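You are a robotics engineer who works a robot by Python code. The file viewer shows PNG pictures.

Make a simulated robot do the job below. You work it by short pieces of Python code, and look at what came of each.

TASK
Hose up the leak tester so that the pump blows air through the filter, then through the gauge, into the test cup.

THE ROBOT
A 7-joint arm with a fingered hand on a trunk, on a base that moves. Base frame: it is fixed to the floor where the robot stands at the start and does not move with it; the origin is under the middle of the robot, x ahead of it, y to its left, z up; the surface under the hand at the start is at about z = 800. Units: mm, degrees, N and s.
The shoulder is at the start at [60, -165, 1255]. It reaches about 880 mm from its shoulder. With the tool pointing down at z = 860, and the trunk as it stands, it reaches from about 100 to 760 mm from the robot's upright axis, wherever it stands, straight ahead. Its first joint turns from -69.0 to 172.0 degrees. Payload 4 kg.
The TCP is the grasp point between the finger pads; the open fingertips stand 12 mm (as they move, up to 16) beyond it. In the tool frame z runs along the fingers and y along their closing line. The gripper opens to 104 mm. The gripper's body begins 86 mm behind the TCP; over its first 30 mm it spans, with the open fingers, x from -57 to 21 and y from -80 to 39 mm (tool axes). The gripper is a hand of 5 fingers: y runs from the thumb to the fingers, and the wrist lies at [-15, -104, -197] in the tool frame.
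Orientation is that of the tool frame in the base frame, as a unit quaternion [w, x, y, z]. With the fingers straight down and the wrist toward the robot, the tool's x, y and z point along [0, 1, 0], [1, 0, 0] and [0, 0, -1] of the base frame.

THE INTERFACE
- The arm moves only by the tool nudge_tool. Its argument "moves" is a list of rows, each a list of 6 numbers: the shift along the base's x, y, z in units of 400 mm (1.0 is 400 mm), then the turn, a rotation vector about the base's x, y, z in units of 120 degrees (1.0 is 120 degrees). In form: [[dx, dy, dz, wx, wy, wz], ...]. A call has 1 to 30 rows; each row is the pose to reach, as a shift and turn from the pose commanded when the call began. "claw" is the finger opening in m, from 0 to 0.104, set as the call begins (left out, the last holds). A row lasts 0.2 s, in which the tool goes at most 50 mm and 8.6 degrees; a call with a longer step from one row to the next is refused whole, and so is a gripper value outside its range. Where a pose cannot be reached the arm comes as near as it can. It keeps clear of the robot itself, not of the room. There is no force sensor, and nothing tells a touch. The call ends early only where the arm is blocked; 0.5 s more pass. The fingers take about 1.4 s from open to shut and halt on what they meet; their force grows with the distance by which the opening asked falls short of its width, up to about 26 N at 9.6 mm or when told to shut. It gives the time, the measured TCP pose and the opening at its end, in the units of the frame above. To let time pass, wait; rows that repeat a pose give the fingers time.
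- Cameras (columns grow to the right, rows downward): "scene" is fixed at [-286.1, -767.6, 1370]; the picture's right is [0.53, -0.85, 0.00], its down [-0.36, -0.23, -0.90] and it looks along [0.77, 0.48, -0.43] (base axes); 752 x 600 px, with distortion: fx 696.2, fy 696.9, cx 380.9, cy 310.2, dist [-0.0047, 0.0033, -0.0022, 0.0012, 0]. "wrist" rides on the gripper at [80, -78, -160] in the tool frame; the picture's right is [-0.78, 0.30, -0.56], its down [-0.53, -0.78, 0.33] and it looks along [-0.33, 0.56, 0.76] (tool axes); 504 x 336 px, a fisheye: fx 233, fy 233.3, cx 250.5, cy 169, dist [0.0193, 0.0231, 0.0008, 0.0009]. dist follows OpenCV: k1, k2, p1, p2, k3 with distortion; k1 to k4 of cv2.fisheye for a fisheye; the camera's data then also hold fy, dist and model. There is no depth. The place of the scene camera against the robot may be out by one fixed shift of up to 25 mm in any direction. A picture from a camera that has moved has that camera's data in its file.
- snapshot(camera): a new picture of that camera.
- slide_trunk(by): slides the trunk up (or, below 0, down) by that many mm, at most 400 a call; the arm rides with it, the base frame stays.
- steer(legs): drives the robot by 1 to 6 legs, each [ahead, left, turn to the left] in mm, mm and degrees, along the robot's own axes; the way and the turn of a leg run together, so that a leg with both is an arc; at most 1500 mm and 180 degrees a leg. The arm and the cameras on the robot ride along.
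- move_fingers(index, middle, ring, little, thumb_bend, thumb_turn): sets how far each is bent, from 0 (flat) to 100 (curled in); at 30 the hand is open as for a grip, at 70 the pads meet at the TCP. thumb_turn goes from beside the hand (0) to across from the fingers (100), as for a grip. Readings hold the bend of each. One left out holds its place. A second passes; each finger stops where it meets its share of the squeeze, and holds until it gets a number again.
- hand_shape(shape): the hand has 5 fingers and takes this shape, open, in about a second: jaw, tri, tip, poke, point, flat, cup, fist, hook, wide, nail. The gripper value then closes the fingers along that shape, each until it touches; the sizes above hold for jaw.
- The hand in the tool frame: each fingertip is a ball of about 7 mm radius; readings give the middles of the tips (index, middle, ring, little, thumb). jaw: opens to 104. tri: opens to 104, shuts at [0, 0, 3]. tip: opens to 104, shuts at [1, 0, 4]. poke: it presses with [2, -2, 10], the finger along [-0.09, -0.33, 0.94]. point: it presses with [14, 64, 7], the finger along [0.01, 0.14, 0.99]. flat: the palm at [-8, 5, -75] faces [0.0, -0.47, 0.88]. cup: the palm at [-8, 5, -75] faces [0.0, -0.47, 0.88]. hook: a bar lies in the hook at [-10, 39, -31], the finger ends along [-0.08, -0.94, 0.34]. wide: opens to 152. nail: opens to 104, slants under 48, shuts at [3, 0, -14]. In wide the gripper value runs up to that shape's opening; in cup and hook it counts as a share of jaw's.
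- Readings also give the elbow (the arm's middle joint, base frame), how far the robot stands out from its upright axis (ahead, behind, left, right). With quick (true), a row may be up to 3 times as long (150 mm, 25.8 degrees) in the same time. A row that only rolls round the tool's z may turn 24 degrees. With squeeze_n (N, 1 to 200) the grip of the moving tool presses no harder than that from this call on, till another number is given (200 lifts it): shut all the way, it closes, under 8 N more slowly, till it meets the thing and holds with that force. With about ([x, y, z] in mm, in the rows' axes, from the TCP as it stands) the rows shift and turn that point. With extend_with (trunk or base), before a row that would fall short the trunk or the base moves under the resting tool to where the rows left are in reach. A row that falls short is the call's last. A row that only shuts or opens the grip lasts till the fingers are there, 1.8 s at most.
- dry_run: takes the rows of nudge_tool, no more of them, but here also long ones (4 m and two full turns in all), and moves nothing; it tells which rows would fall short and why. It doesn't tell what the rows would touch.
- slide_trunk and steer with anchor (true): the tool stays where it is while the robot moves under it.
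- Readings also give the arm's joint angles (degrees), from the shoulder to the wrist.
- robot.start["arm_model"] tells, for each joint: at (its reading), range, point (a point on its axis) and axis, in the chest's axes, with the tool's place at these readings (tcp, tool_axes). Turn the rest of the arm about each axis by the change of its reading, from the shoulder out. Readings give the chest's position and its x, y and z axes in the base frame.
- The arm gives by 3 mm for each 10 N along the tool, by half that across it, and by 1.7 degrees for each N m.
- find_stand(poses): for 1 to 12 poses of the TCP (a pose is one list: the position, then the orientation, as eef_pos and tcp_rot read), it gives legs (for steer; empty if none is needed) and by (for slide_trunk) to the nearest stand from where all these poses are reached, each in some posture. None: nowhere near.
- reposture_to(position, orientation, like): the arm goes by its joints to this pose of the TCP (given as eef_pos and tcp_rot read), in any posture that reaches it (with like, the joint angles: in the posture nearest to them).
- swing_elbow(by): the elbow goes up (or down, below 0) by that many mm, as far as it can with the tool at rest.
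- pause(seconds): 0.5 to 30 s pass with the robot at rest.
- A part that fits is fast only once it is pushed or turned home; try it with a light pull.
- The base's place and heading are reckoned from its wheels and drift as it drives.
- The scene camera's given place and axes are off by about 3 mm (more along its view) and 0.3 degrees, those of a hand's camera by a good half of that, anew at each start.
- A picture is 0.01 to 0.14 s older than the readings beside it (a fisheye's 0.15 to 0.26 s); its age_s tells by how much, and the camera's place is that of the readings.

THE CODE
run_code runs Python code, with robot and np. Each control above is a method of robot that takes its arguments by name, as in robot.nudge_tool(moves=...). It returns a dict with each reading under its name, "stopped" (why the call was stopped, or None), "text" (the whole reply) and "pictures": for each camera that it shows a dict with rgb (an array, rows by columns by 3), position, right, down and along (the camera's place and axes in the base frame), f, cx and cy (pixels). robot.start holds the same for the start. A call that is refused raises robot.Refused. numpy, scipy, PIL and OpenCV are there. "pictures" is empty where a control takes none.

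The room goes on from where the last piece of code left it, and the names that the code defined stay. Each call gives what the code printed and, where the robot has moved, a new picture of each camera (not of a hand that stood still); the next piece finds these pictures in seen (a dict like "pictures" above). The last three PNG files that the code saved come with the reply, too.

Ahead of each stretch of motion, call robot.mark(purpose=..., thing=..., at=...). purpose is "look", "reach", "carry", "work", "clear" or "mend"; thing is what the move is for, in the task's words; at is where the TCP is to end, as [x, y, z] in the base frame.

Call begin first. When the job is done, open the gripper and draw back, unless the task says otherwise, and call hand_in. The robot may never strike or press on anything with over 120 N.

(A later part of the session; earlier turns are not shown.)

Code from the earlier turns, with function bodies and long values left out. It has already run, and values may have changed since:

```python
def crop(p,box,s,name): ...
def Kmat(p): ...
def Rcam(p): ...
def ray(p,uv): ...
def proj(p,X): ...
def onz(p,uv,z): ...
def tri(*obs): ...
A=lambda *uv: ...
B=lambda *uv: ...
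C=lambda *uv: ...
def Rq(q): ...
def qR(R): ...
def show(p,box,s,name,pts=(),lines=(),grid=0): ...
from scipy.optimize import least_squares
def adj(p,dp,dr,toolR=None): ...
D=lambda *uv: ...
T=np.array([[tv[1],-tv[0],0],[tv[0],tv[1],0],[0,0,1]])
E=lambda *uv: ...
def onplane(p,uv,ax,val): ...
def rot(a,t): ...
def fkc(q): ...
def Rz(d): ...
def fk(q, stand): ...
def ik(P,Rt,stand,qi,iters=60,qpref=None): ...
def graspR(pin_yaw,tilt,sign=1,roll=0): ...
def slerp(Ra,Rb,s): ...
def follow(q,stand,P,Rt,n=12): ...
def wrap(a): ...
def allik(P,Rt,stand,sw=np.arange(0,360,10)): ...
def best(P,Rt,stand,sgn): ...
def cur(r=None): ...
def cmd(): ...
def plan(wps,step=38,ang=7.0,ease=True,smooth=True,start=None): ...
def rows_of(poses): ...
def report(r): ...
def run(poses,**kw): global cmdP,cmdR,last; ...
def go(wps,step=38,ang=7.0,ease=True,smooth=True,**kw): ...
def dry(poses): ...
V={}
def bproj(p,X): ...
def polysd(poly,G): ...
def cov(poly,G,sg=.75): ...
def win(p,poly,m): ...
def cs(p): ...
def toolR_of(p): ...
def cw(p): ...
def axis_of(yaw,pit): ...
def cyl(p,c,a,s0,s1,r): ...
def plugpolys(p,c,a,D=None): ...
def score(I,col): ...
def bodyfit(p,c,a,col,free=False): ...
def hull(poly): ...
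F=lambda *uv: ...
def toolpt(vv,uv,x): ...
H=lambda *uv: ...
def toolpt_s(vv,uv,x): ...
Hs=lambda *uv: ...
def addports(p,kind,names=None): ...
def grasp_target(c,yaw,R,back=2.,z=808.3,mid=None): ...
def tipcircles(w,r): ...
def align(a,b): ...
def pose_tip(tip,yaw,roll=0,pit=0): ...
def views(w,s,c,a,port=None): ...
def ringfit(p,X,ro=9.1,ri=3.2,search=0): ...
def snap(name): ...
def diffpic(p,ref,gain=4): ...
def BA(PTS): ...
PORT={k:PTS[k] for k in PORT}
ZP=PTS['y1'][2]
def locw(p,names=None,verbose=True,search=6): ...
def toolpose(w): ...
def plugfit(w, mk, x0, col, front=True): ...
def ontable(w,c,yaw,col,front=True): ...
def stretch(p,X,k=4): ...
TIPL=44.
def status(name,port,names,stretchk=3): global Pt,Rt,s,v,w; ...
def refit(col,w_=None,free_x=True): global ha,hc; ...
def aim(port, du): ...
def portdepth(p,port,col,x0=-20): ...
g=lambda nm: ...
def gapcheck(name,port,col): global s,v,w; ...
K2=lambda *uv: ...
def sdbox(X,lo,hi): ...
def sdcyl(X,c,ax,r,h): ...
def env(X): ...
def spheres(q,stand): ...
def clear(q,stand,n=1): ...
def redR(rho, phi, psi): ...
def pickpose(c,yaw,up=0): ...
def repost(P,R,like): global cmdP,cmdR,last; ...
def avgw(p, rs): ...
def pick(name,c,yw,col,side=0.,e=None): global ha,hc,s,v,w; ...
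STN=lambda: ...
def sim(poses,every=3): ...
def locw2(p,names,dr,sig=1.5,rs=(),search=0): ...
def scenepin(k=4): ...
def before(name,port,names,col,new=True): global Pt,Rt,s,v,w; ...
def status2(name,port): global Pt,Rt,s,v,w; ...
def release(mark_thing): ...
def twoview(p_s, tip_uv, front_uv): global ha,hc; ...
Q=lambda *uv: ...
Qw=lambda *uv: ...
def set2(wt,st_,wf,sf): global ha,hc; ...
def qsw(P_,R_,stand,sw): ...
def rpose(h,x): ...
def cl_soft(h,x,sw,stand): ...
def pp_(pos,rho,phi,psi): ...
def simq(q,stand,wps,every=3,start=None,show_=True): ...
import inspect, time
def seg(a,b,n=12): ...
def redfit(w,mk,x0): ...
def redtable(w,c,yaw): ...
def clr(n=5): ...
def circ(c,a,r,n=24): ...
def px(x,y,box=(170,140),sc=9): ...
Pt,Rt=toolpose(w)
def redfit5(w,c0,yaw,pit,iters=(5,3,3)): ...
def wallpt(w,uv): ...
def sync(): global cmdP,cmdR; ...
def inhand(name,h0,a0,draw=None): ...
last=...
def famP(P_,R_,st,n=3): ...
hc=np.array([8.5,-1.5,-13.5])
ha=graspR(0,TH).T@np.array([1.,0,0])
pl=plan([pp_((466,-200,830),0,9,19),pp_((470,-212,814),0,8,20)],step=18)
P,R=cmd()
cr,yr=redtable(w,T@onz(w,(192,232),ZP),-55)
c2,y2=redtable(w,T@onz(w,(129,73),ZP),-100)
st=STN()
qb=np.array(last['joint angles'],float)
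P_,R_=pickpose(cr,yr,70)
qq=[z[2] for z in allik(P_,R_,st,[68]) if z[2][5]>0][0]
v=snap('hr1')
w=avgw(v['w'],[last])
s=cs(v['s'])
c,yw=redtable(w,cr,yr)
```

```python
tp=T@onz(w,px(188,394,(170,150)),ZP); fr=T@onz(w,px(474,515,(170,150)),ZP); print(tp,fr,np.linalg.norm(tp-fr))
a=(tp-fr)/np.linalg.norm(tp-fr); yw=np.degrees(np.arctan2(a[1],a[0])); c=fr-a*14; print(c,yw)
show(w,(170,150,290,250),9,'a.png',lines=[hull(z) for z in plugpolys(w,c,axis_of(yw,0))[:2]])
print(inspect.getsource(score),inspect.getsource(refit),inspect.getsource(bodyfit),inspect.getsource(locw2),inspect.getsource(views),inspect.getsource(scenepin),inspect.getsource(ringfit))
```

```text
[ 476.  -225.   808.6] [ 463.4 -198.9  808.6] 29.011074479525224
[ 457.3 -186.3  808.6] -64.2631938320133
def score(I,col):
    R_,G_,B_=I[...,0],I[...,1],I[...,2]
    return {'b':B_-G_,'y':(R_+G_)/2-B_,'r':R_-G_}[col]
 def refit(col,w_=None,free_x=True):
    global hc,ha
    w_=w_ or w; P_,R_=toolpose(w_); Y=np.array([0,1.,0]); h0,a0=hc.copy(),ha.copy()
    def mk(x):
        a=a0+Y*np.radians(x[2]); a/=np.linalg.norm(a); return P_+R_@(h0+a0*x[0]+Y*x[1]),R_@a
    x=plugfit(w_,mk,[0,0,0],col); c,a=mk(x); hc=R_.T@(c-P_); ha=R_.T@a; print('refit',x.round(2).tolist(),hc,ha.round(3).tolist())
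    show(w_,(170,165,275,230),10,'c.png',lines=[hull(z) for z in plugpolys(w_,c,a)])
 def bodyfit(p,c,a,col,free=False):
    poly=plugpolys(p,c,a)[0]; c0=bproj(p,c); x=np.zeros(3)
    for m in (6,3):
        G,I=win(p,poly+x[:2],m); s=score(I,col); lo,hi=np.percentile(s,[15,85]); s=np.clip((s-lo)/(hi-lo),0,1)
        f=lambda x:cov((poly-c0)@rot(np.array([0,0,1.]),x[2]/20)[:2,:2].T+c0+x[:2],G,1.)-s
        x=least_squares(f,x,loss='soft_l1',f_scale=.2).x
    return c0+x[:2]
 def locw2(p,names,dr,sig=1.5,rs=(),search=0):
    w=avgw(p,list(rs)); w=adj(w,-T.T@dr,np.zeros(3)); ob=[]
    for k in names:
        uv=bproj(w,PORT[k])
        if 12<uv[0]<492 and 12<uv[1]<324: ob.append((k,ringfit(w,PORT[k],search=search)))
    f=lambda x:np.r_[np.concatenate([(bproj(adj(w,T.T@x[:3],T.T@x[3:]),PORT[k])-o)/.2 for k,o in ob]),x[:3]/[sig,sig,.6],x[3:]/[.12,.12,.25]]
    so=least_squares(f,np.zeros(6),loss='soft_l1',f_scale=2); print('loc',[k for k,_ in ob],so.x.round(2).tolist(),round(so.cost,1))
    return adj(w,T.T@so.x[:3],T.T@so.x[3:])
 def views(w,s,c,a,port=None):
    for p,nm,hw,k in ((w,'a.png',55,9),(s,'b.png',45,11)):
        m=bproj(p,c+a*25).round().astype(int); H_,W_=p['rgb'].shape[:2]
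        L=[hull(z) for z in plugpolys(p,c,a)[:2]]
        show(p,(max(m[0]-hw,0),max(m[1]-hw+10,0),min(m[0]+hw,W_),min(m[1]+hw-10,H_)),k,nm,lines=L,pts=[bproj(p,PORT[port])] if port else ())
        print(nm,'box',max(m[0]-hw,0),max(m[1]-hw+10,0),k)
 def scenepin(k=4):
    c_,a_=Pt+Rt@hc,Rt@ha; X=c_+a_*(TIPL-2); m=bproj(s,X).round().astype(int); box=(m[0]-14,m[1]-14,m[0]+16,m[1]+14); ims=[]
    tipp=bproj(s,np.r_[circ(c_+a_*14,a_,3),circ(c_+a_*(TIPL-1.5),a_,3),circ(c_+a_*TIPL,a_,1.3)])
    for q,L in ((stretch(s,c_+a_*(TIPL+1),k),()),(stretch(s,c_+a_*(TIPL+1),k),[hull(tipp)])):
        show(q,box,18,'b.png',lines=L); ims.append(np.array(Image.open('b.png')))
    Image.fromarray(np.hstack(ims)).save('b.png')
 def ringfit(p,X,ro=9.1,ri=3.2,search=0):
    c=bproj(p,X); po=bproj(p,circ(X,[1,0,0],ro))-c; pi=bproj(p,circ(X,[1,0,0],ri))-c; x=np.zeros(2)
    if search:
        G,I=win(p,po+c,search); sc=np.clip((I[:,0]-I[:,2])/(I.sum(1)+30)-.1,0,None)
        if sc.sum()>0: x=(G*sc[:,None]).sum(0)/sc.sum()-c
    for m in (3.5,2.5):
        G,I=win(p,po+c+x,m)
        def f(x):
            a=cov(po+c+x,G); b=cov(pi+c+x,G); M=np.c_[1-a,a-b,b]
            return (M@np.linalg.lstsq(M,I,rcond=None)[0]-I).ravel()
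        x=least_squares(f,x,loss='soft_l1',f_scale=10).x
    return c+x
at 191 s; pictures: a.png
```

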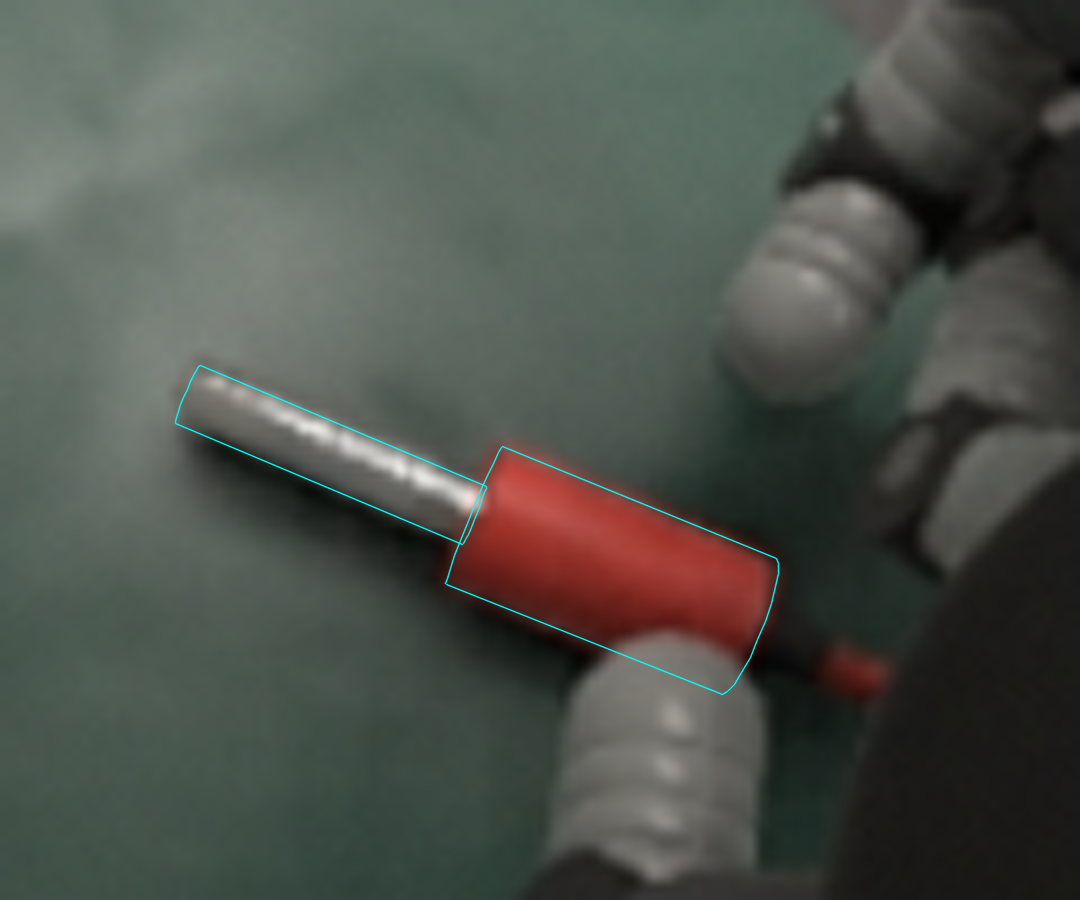

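```python
def pick2(name,c,yw,side=0.5):
    global v,w,s
    e=(toolpose(w)[0]+cur()[0])/2-cmd()[0]; e[2]=0.3
    Pg,Rg=pickpose(c,yw); Pg=Pg-side*Rg[:,1]
    r1=go([(Pg-e,Rg)],step=9,claw=0.025); r2=run([cmd()],claw=0.0,squeeze_n=5)
    v=snap(name); w=avgw(v['w'],[r1,r2]); s=cs(v['s'])
    show(w,(170,160,280,235),10,'a.png',lines=[hull(z) for z in plugpolys(w,c,axis_of(yw,0))[:2]])
    show(w,(170,160,280,235),10,'c.png')
    m=bproj(s,c).round().astype(int); show(s,(m[0]-40,m[1]-35,m[0]+40,m[1]+30),12,'b.png')
pick2('cr1b',c,yw)
```

```text
t 191.9 stopped None P [ 454.9 -184.8  793.7] err [-0.9 -1.1  0.9] rot err [-0.2  0.  -0.2] gap 25.0
  q [74.9, 55.3, -118.2, 93.6, -89.9, 89.1, 45.6] elbow [ 412.  -292.1 1185.2] tips [1.3, 19.2, -13.7] [3.1, -21.4, -14.4] base [-7.1, -3.1, -0.3] 1248.0
t 192.6 stopped None P [ 455.  -184.8  793.5] err [-0.8 -1.2  0.7] rot err [-0.   0.1 -0.3] gap 13.7
  q [74.9, 55.4, -118.2, 93.6, -89.9, 89.1, 45.6] elbow [ 412.  -292.1 1185.2] tips [2.1, 10.9, -12.9] [2.5, -16.3, -15.6] base [-7.1, -3.1, -0.3] 1247.9
at 193 s; pictures: scene, wrist, a.png, c.png, b.png
```

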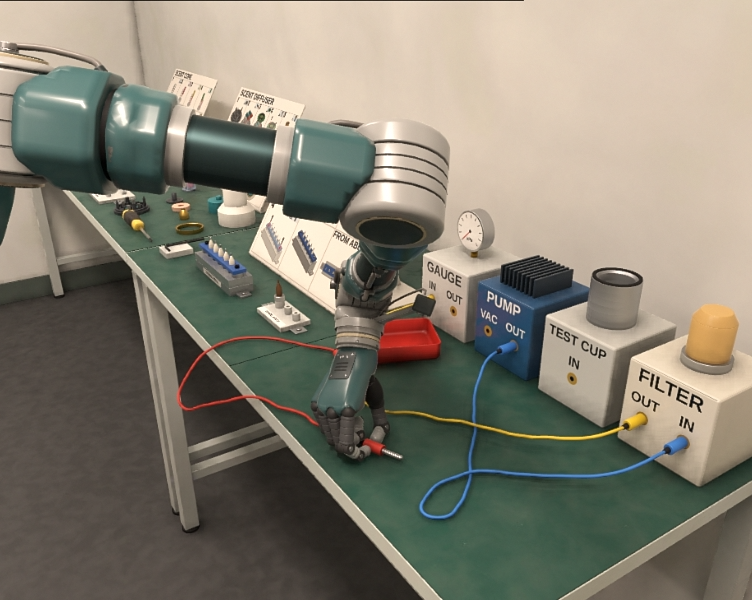

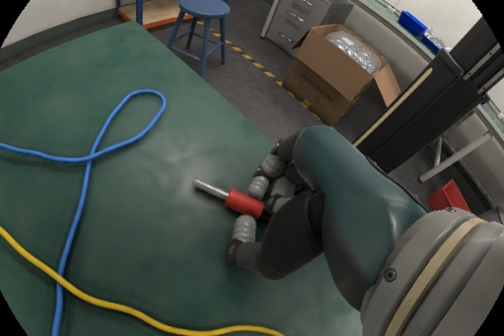

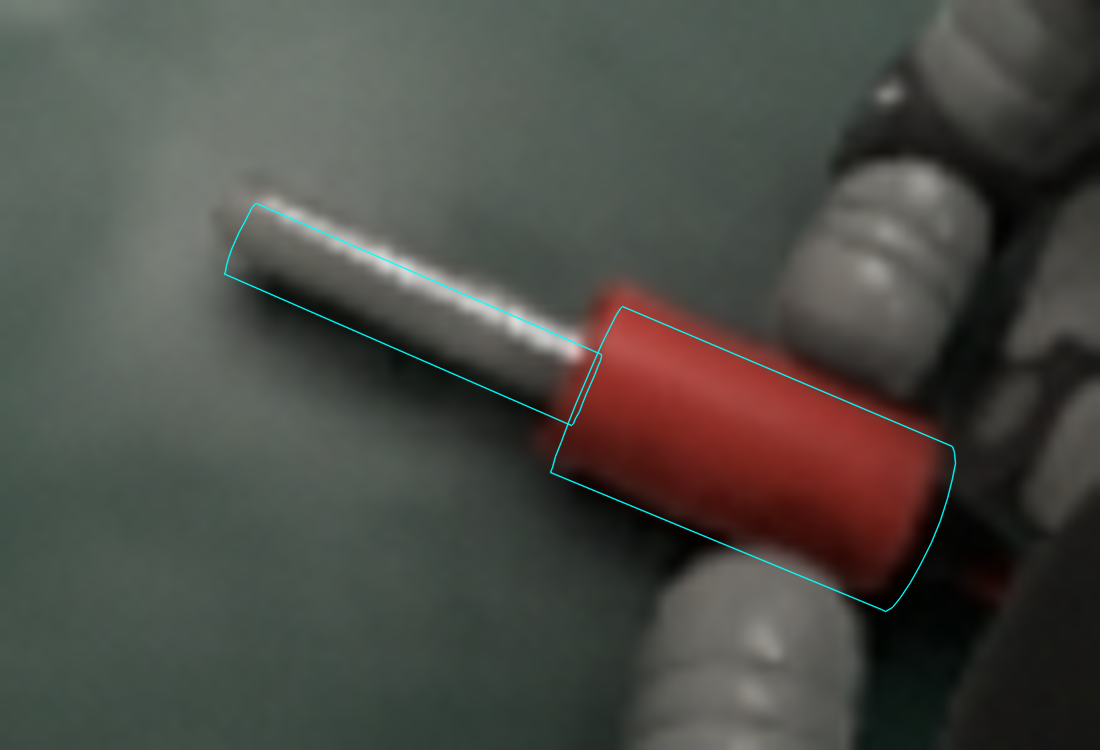

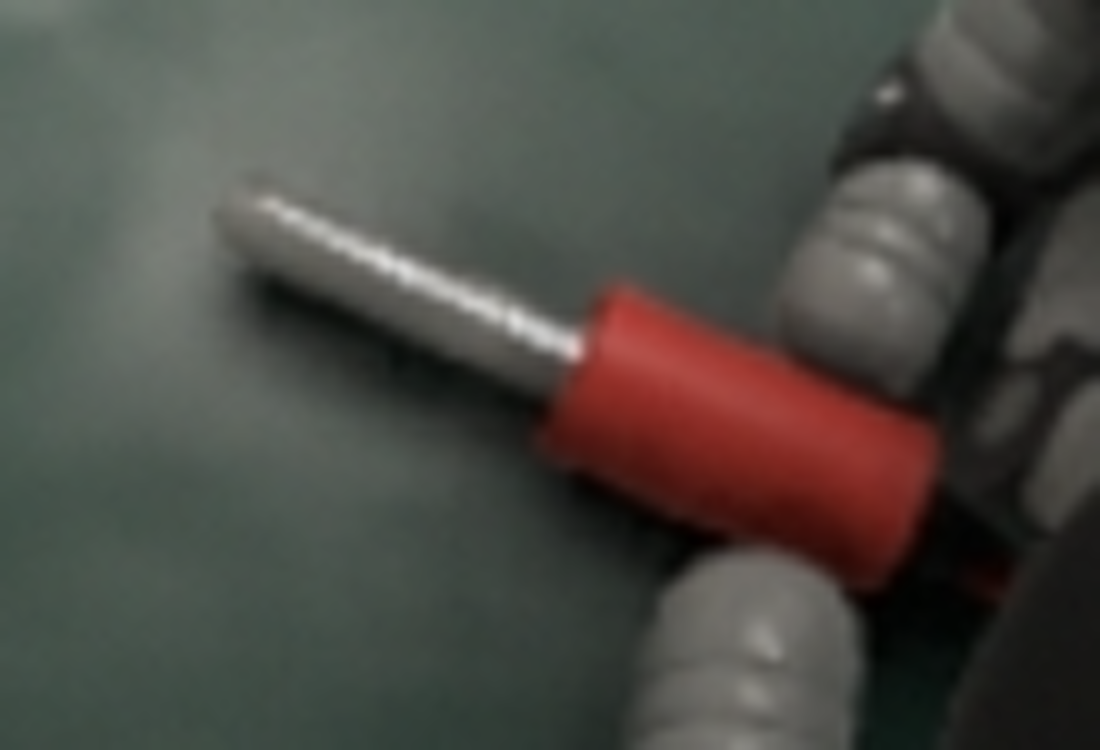

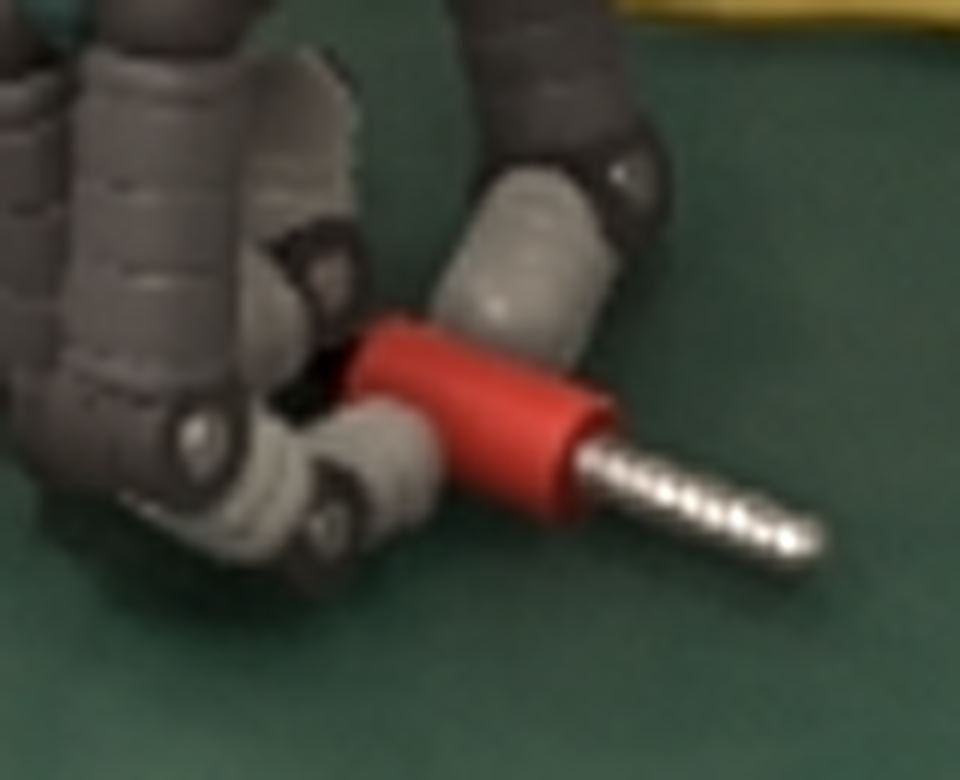

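```python
def manual(w,tip,front,box,sc):
    global hc,ha,Pt,Rt
    tp=T@onz(w,px(*tip,box,sc),ZP); fr=T@onz(w,px(*front,box,sc),ZP); a=(tp-fr)/np.linalg.norm(tp-fr); c=fr-a*14; Pt,Rt=toolpose(w)
    hc=Rt.T@(c-Pt); ha=Rt.T@a; print(np.linalg.norm(tp-fr),c,np.degrees(np.arctan2(a[1],a[0])),hc,ha.round(3).tolist())
    show(w,(170,160,280,235),10,'a.png',lines=[hull(z) for z in plugpolys(w,c,a)[:2]])
manual(w,(229,208),(577,366),(170,160),10)
P,R=cmd(); rows=[(P+[0,0,6],R),(P+[0,0,14],R)]
rows+=plan([pose_tip((495,-300,870),-68),pose_tip((510,-490,930),-72)],step=32,start=rows[-1]); q=sim(rows,2)
print(robot.dry_run(moves=rows_of(rows))['text'])
```

```text
29.560324738197142 [ 456.7 -188.   808.6] -65.12301691773955 [  8.4   0.2 -13. ] [0.95, 0.01, 0.311]
0 [ 456. -184.  799.] [  75.   55. -118.   92.  -90.   90.   44.] 0.0 [(128, 'tray', 'wrist'), (184, 'pump', 'wrist')]
2 [ 460. -196.  817.] [  77.   58. -118.   94.  -89.   91.   43.] 0.0 [(148, 'tray', 'cuff2'), (184, 'pump', 'wrist')]
4 [ 475. -243.  849.] [  82.   65. -118.   94.  -90.   95.   37.] 0.0 [(179, 'pump', 'wrist'), (185, 'fins', 'wrist')]
6 [ 484. -297.  873.] [  85.   72. -118.   93.  -92.   98.   31.] 0.0 [(182, 'cupbox', 'wrist'), (183, 'pump', 'wrist')]
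8 [ 490. -352.  894.] [  88.   78. -118.   90.  -95.  100.   23.] 0.0 [(178, 'cup', 'wrist'), (187, 'cupbox', 'wrist')]
10 [ 495. -409.  909.] [  90.   83. -118.   86.  -98.  102.   14.] 0.0 [(183, 'cup', 'wrist'), (192, 'bowl', 'wrist')]
12 [ 495. -444.  915.] [  90.   85. -117.   82. -100.  101.    9.] 0.0 [(182, 'bowl', 'wrist'), (193, 'cup', 'wrist')]
every row is in reach
fingertips at the last pose, as now bent (base frame): [[255.0, -608.0, 928.0], [272.0, -588.0, 957.0], [277.0, -570.0, 960.0], [280.0, -558.0, 963.0], [282.0, -610.0, 930.0]]
at 193 s; pictures: scene, wrist, a.png
```

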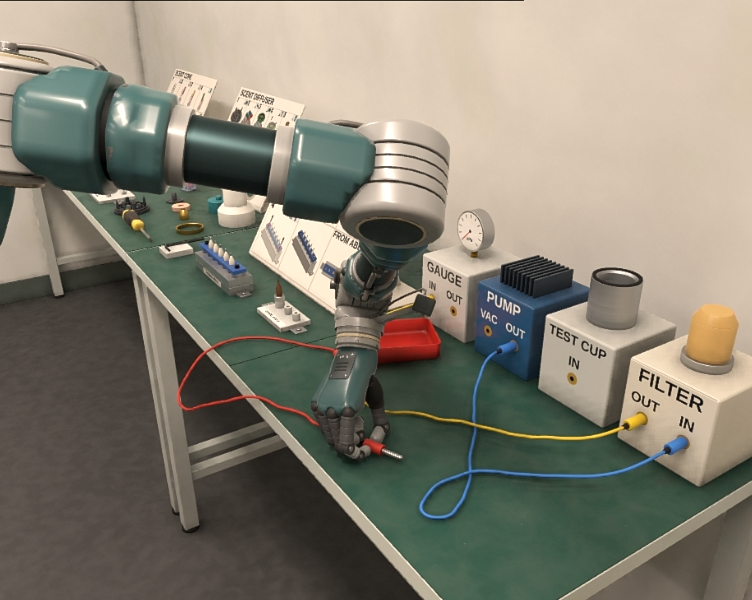

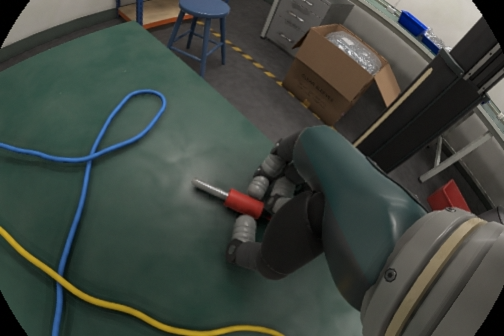

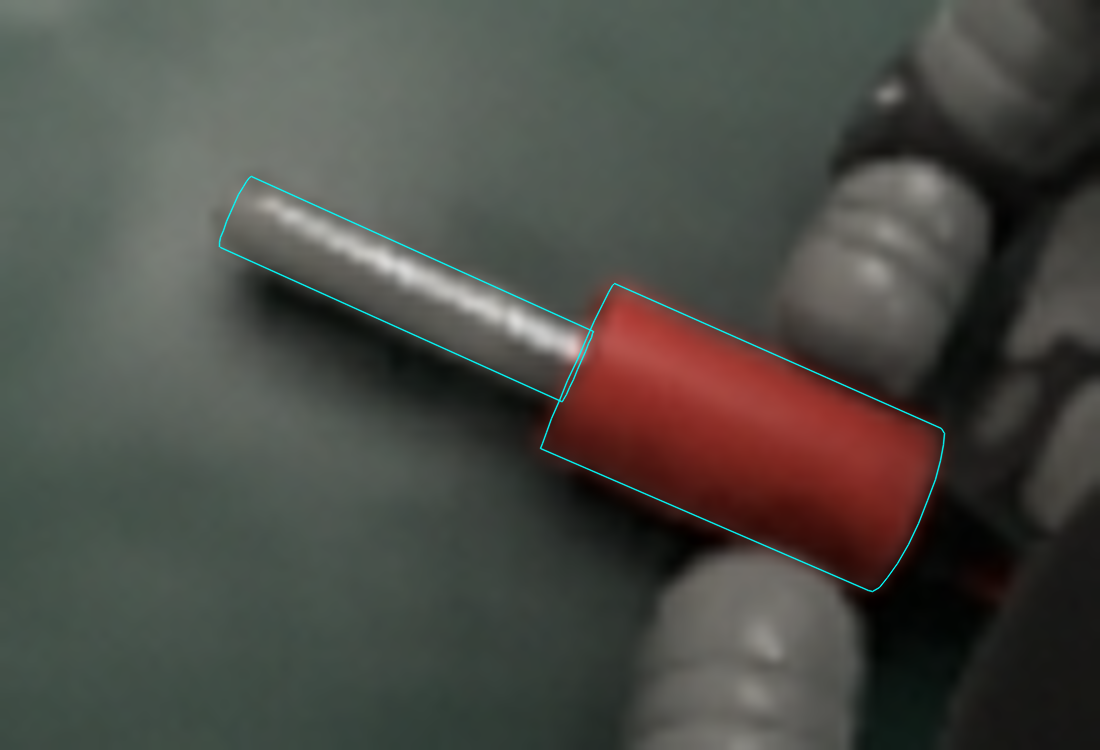

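```python
robot.mark(purpose="carry",thing="red hose",at=list(map(float,T.T@pose_tip(PORT['tIN']+[-14,0,0],0)[0])))
P,R=cmd(); rows=[(P+[0,0,6],R),(P+[0,0,14],R)]
rows+=plan([pose_tip((485,-300,852),-70),pose_tip((490,-500,868),-76)],step=32,start=rows[-1])
run(rows)
v=snap('pull1r'); s=cs(v['s']); w=avgw(v['w'],[last])
show(s,(180,270,460,500),4,'a.png'); Pt,Rt=toolpose(w)
show(w,(170,160,280,235),10,'b.png',lines=[hull(z) for z in plugpolys(w,Pt+Rt@hc,Rt@ha)[:2]])
```

```text
t 195.5 stopped None P [ 479.8 -454.2  853.2] err [ 1.2 -0.7  0.2] rot err [ 0.2  0.2 -0.1] gap 8.0
  q [82.5, 83.6, -120.4, 79.1, -95.0, 91.8, 13.4] elbow [ 307.4 -411.6 1231.3] tips [3.9, 10.7, -12.5] [2.7, -14.1, -15.0] base [-7.1, -3.1, -0.3] 1246.4
at 196 s; pictures: scene, wrist, a.png, b.png
```

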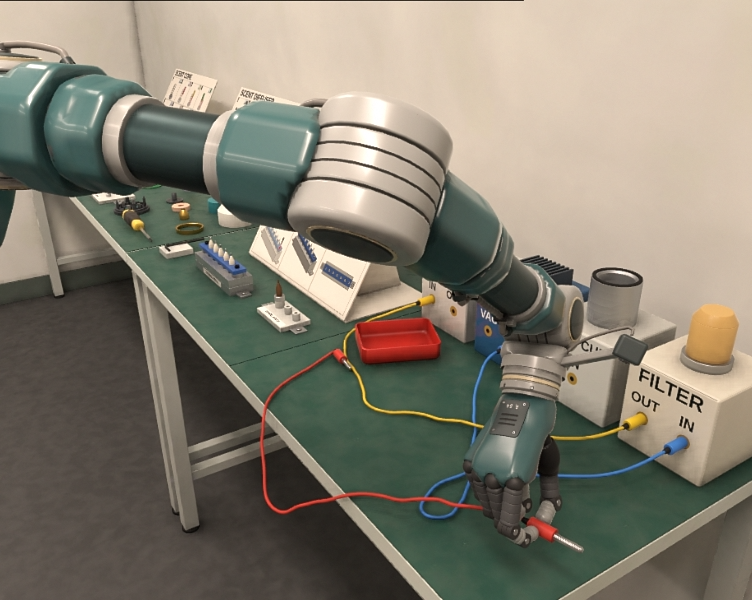

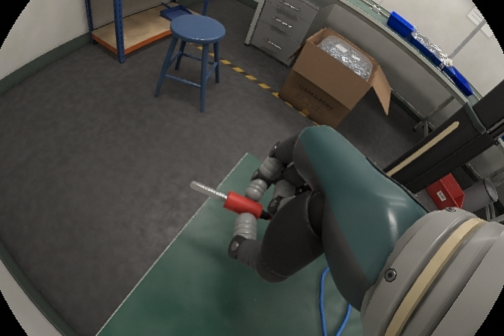

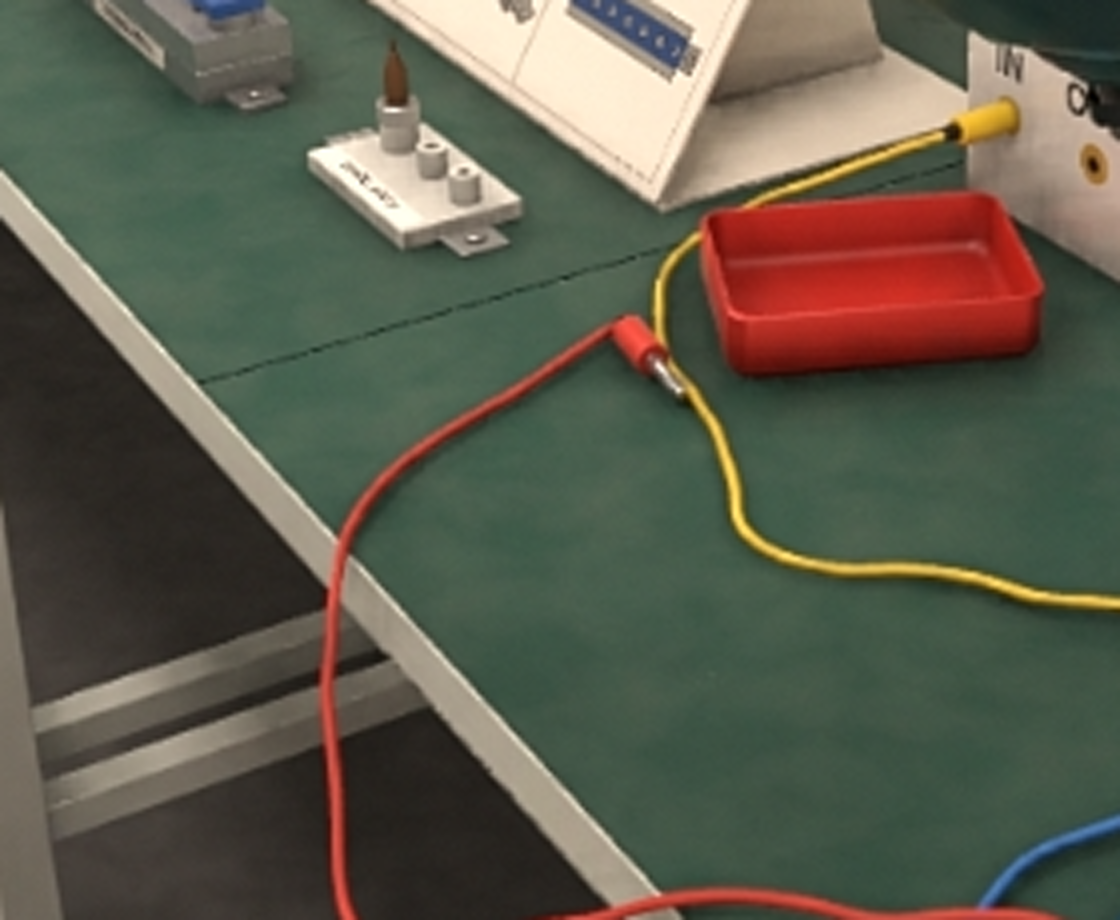

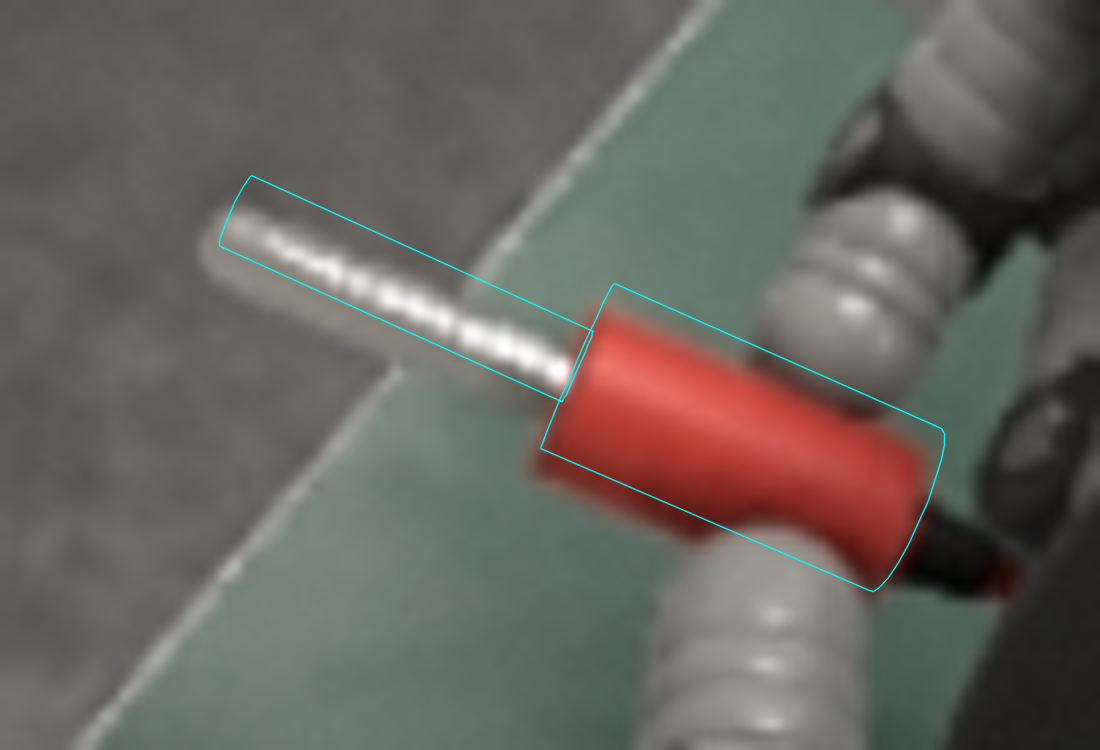

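```python
for k,names in (('lay1',['pVAC','tIN']),('lay2',['gOUT','pVAC'])):
    ww=locw2(V[k]['w'],names,np.zeros(3),sig=5,rs=[V[k]['r']],search=6)
    w0_=avgw(V[k]['w'],[V[k]['r']])
    for n_ in names:
        o=ringfit(w0_,PORT[n_],search=6); oo,d=ray(w0_,o); oo=T@oo; d=T@d; X=oo+d*((PORT[n_][2]+.6-oo[2])/d[2]); X2=oo+d*((PORT[n_][0]-oo[0])/d[0]); print('  ',n_,X-PORT[n_],X2-PORT[n_])
# plug on the table: wrist (odometry) against scene (world)
s_=cs(V['hr1']['s']); cs_,ys_=redtable(s_,np.array([457.3,-186.3]),-64.3); print('scene',cs_,ys_,'wrist (457.3,-186.3)')
# held plug in the scene picture
def refit_r(w,h0,a0):
    P_,R_=toolpose(w); Y=np.array([0,1.,0])
    def mk(x):
        a=a0+Y*np.radians(x[2]); a/=np.linalg.norm(a); return P_+R_@(h0+a0*x[0]+Y*x[1]),R_@a
    return mk
def inhand_pts(w,tip,front,box=(170,160),sc=10):
    global hc,ha
    mk=refit_r(w,hc.copy(),ha.copy()); P_,R_=toolpose(w)
    def f(x):
        c,a=mk(x); return np.r_[bproj(w,c+a*43.5)-px(*tip,box,sc),bproj(w,c+a*14)-px(*front,box,sc)]
    so=least_squares(f,np.zeros(3)); c,a=mk(so.x); hc=R_.T@(c-P_); ha=R_.T@a; print('inhand',so.x,so.fun,hc,ha.round(3).tolist())
    show(w,(box[0],box[1],box[0]+110,box[1]+75),sc,'c.png',lines=[hull(z) for z in plugpolys(w,c,a)[:2]])
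inhand_pts(w,(207,238),(563,392))
Pt,Rt=toolpose(w); c_,a_=Pt+Rt@hc,Rt@ha; m=bproj(s,c_+a_*15).round().astype(int)
show(s,(m[0]-45,m[1]-35,m[0]+45,m[1]+35),11,'b.png',lines=[hull(z) for z in plugpolys(s,c_,a_)[:2]])
```

```text
loc ['pVAC', 'tIN'] [-0.73, 1.82, 0.09, 0.01, -0.02, 0.0] 0.1
   pVAC [-1.7 -2.2  0.6] [ 0. -2. -0.]
   tIN [-1.4 -1.1  0.6] [ 0.  -1.6  0.1]
loc ['gOUT', 'pVAC'] [-1.06, 1.08, -0.02, 0.01, 0.01, -0.01] 0.1
   gOUT [-0.  -1.6  0.6] [ 0.  -1.6  0.6]
   pVAC [ 0.4 -1.3  0.6] [ 0.  -1.4  0.9]
scene [ 456.2 -185.2  808.6] -65.15377124640992 wrist (457.3,-186.3)
inhand [ 0.4 -2.2 -1.2] [ 0.2  0.1 -0.2 -0.1] [  8.8  -2.  -12.9] [0.951, -0.01, 0.311]
at 196 s; pictures: c.png, b.png
```

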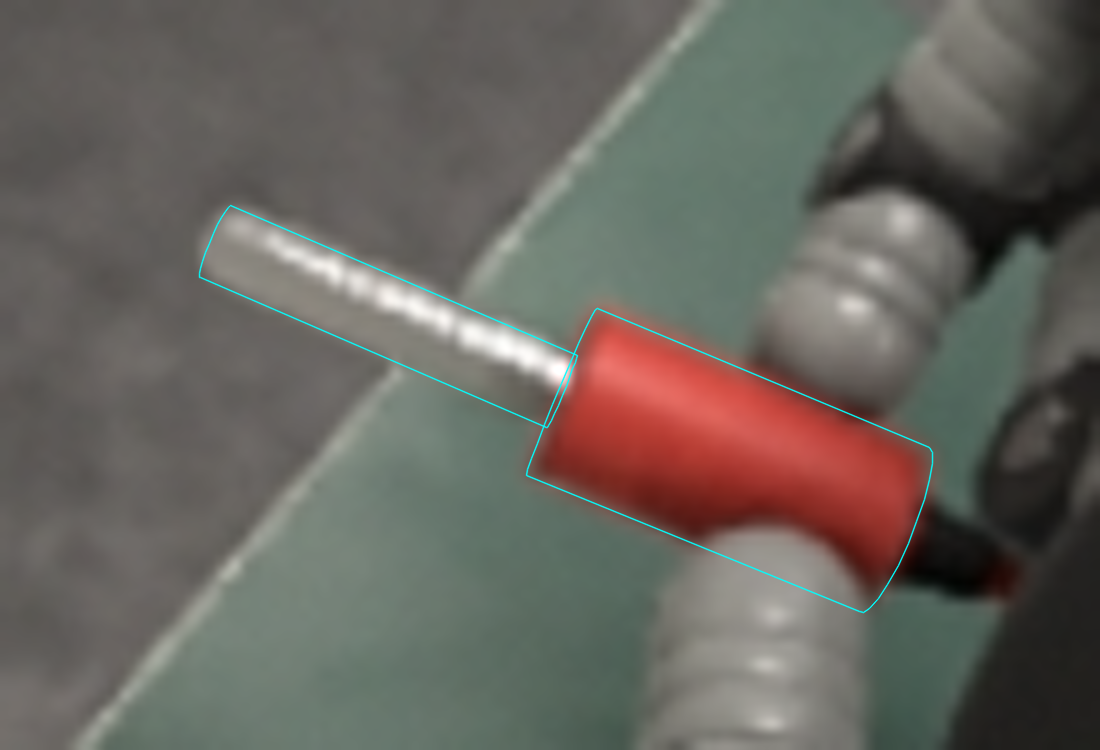

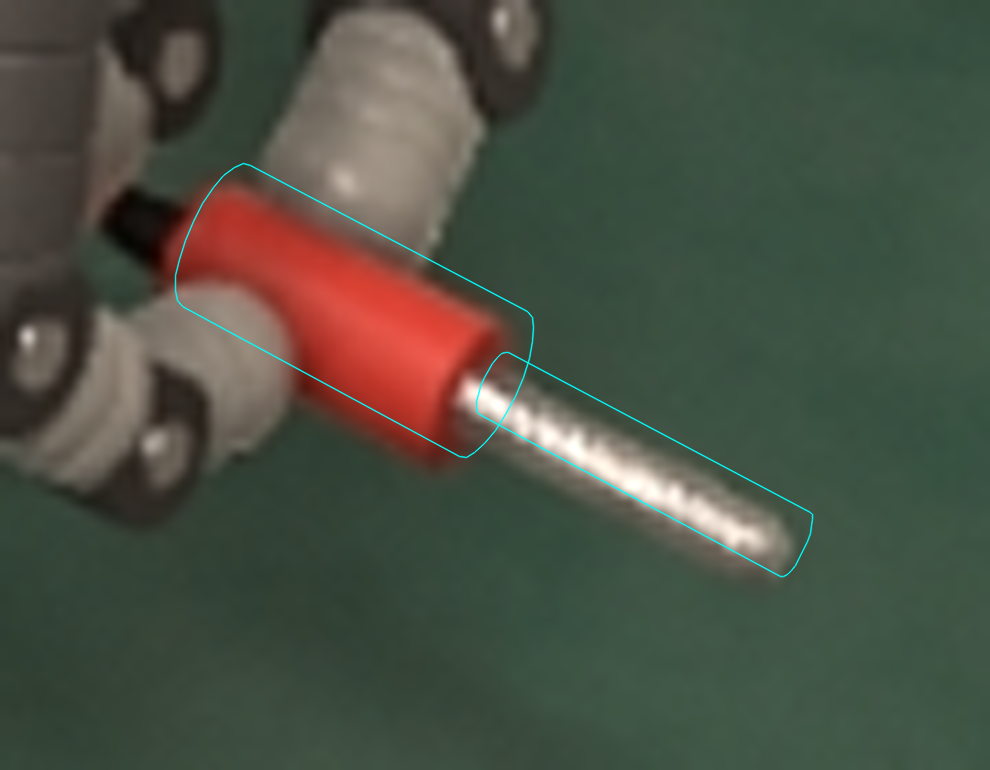

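```python
DR=np.array([0.9,-1.5,0.4]); pt=PORT['tIN']+DR
pl=plan([pose_tip((600,-360,880),-35),pose_tip(pt+[-55,-6,6],-5),pose_tip(pt+[-14,0,0],0)],step=32); q=sim(pl,3)
run(pl)
def before2(name,port,names,new=True):
    global v,w,s,Pt,Rt
    if new: v=snap(name)
    w=locw2(v['w'],names,DR,rs=[last]); s=cs(v['s']); Pt,Rt=toolpose(w); a=Rt@ha
    print('tip-port',(Pt+Rt@(hc+ha*TIPL)-PORT[port]).round(2).tolist(),'yaw,pitch',np.degrees([np.arctan2(a[1],a[0]),np.arcsin(a[2])]).round(2).tolist(),'true-cmd',Pt-cmd()[0],'true-read',Pt-cur()[0])
    show(w,(160,150,270,225),10,'a.png',lines=[hull(z) for z in plugpolys(w,Pt+Rt@hc,Rt@ha)[:2]],pts=[bproj(w,PORT[port])])
    show(w,(160,150,270,225),10,'c.png')
    c_,a_=Pt+Rt@hc,Rt@ha; m=bproj(s,c_+a_*30).round().astype(int)
    show(s,(m[0]-40,m[1]-30,m[0]+40,m[1]+30),13,'b.png',lines=[hull(z) for z in plugpolys(s,c_,a_)[:2]],pts=[bproj(s,PORT[port])])
before2('at5','tIN',['tIN'])
```

```text
0 [ 485. -441.  856.] [  83.   81. -120.   79.  -96.   92.   12.] 0.0 [(167, 'filtbox', 'wrist'), (168, 'cupbox', 'wrist')]
3 [ 523. -379.  864.] [  85.   77. -120.   88. -106.   92.    7.] 0.0 [(163, 'bowl', 'cam'), (169, 'filtbox', 'cam')]
6 [ 569. -322.  864.] [  86.   71. -121.   91. -114.   90.   -1.] 0.0 [(131, 'cup', 'cam'), (146, 'cupbox', 'tIP')]
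9 [ 622. -264.  848.] [  85.   63. -122.   88. -122.   83.  -11.] 0.0 [(108, 'cupbox', 'tIP'), (112, 'cup', 'cam')]
12 [ 683. -256.  837.] [  83.   58. -122.   76. -124.   73.  -23.] 0.0 [(56, 'cupbox', 'iDIP'), (69, 'filtbox', 'iPIP')]
t 198.6 stopped None P [ 684.3 -256.6  835. ] err [ 1.7 -0.8 -1.9] rot err [ 0.  -0.2  0.1] gap 8.0
  q [84.3, 59.5, -122.8, 79.5, -124.6, 74.3, -21.0] elbow [ 407.6 -311.7 1213. ] tips [3.9, 10.7, -12.5] [2.7, -14.1, -15.0] base [-7.1, -3.1, -0.3] 1246.2
loc ['tIN'] [-0.24, 0.1, -0.02, 0.0, 0.0, -0.01] 0.0
tip-port [-13.01, 0.05, -1.08] yaw,pitch [0.07, 0.2] true-cmd [ 0.1  1.5 -1.7] true-read [-1.5  2.3  0.3]
at 199 s; pictures: scene, wrist, a.png, c.png, b.png
```

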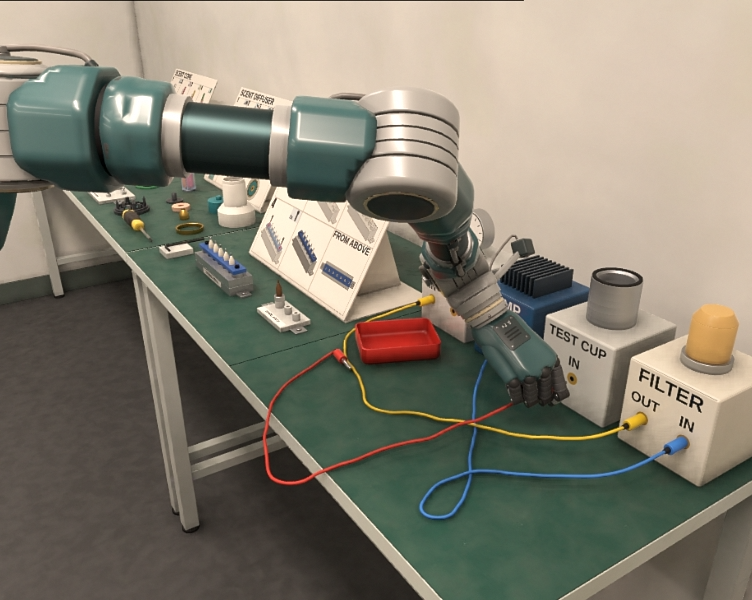

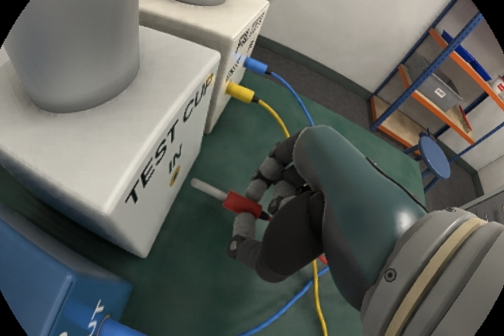

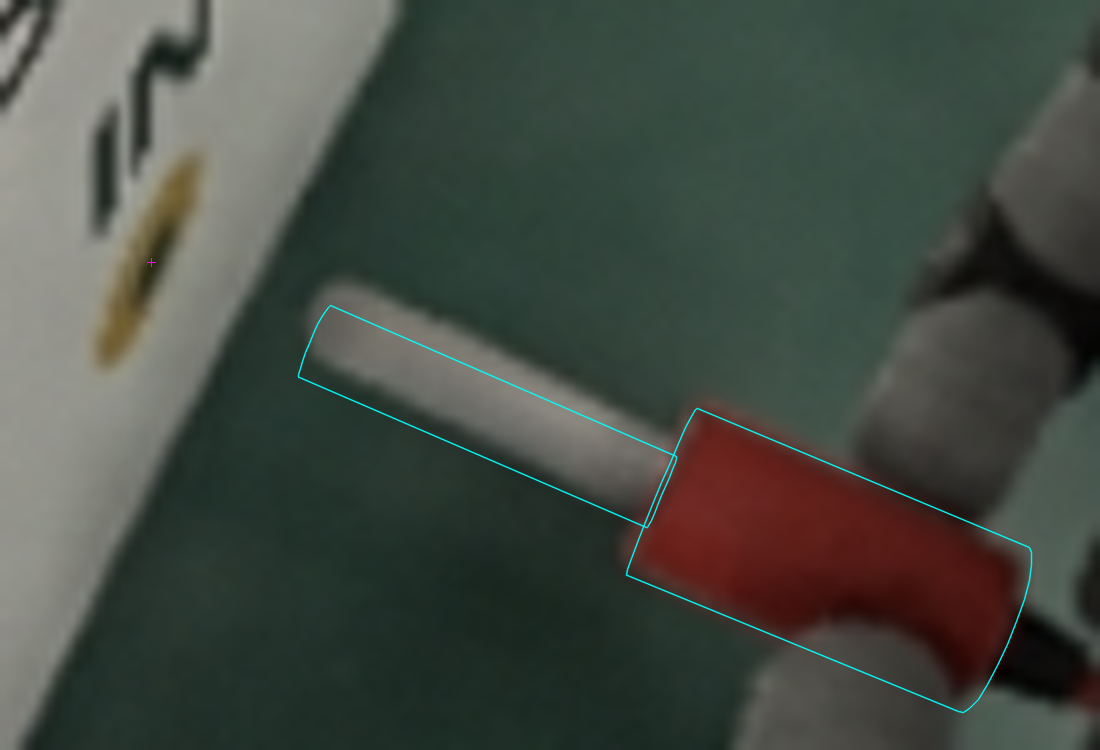

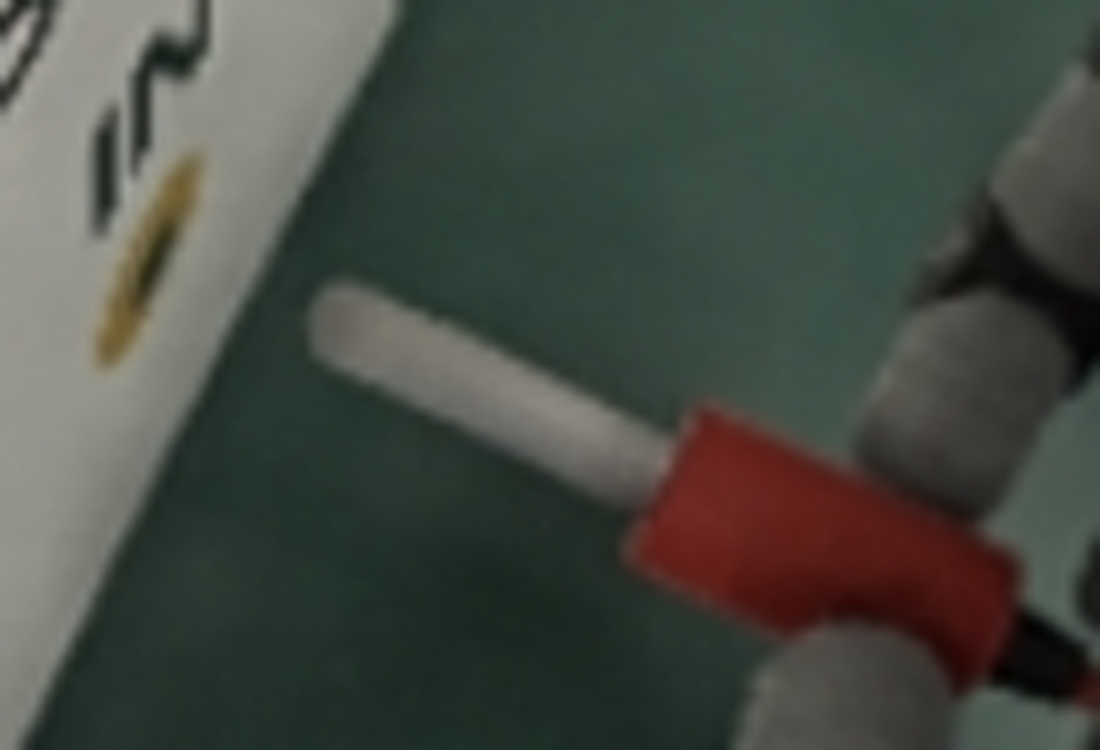

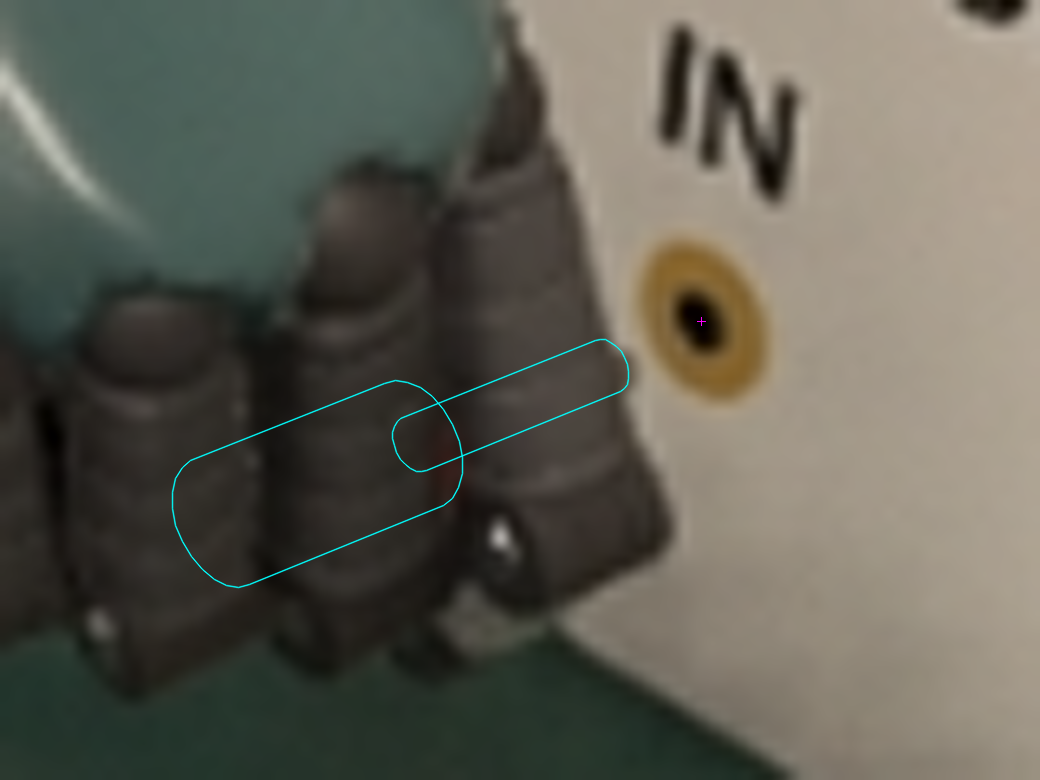

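```python
inhand_pts(w,(314,310),(659,478),(160,150),10)
Pt,Rt=toolpose(w); a=Rt@ha
print('tip-port',(Pt+Rt@(hc+ha*TIPL)-PORT['tIN']).round(2).tolist(),'yaw,pitch',np.degrees([np.arctan2(a[1],a[0]),np.arcsin(a[2])]).round(2).tolist())
scenepin(3)
```

```text
inhand [0.6 0.3 2.8] [ 0.1  0.  -0.1 -0. ] [  9.3  -1.7 -12.7] [0.95, 0.039, 0.31]
tip-port [-12.44, -2.4, -1.08] yaw,pitch [-2.75, 0.2]
at 199 s; pictures: c.png, b.png
```

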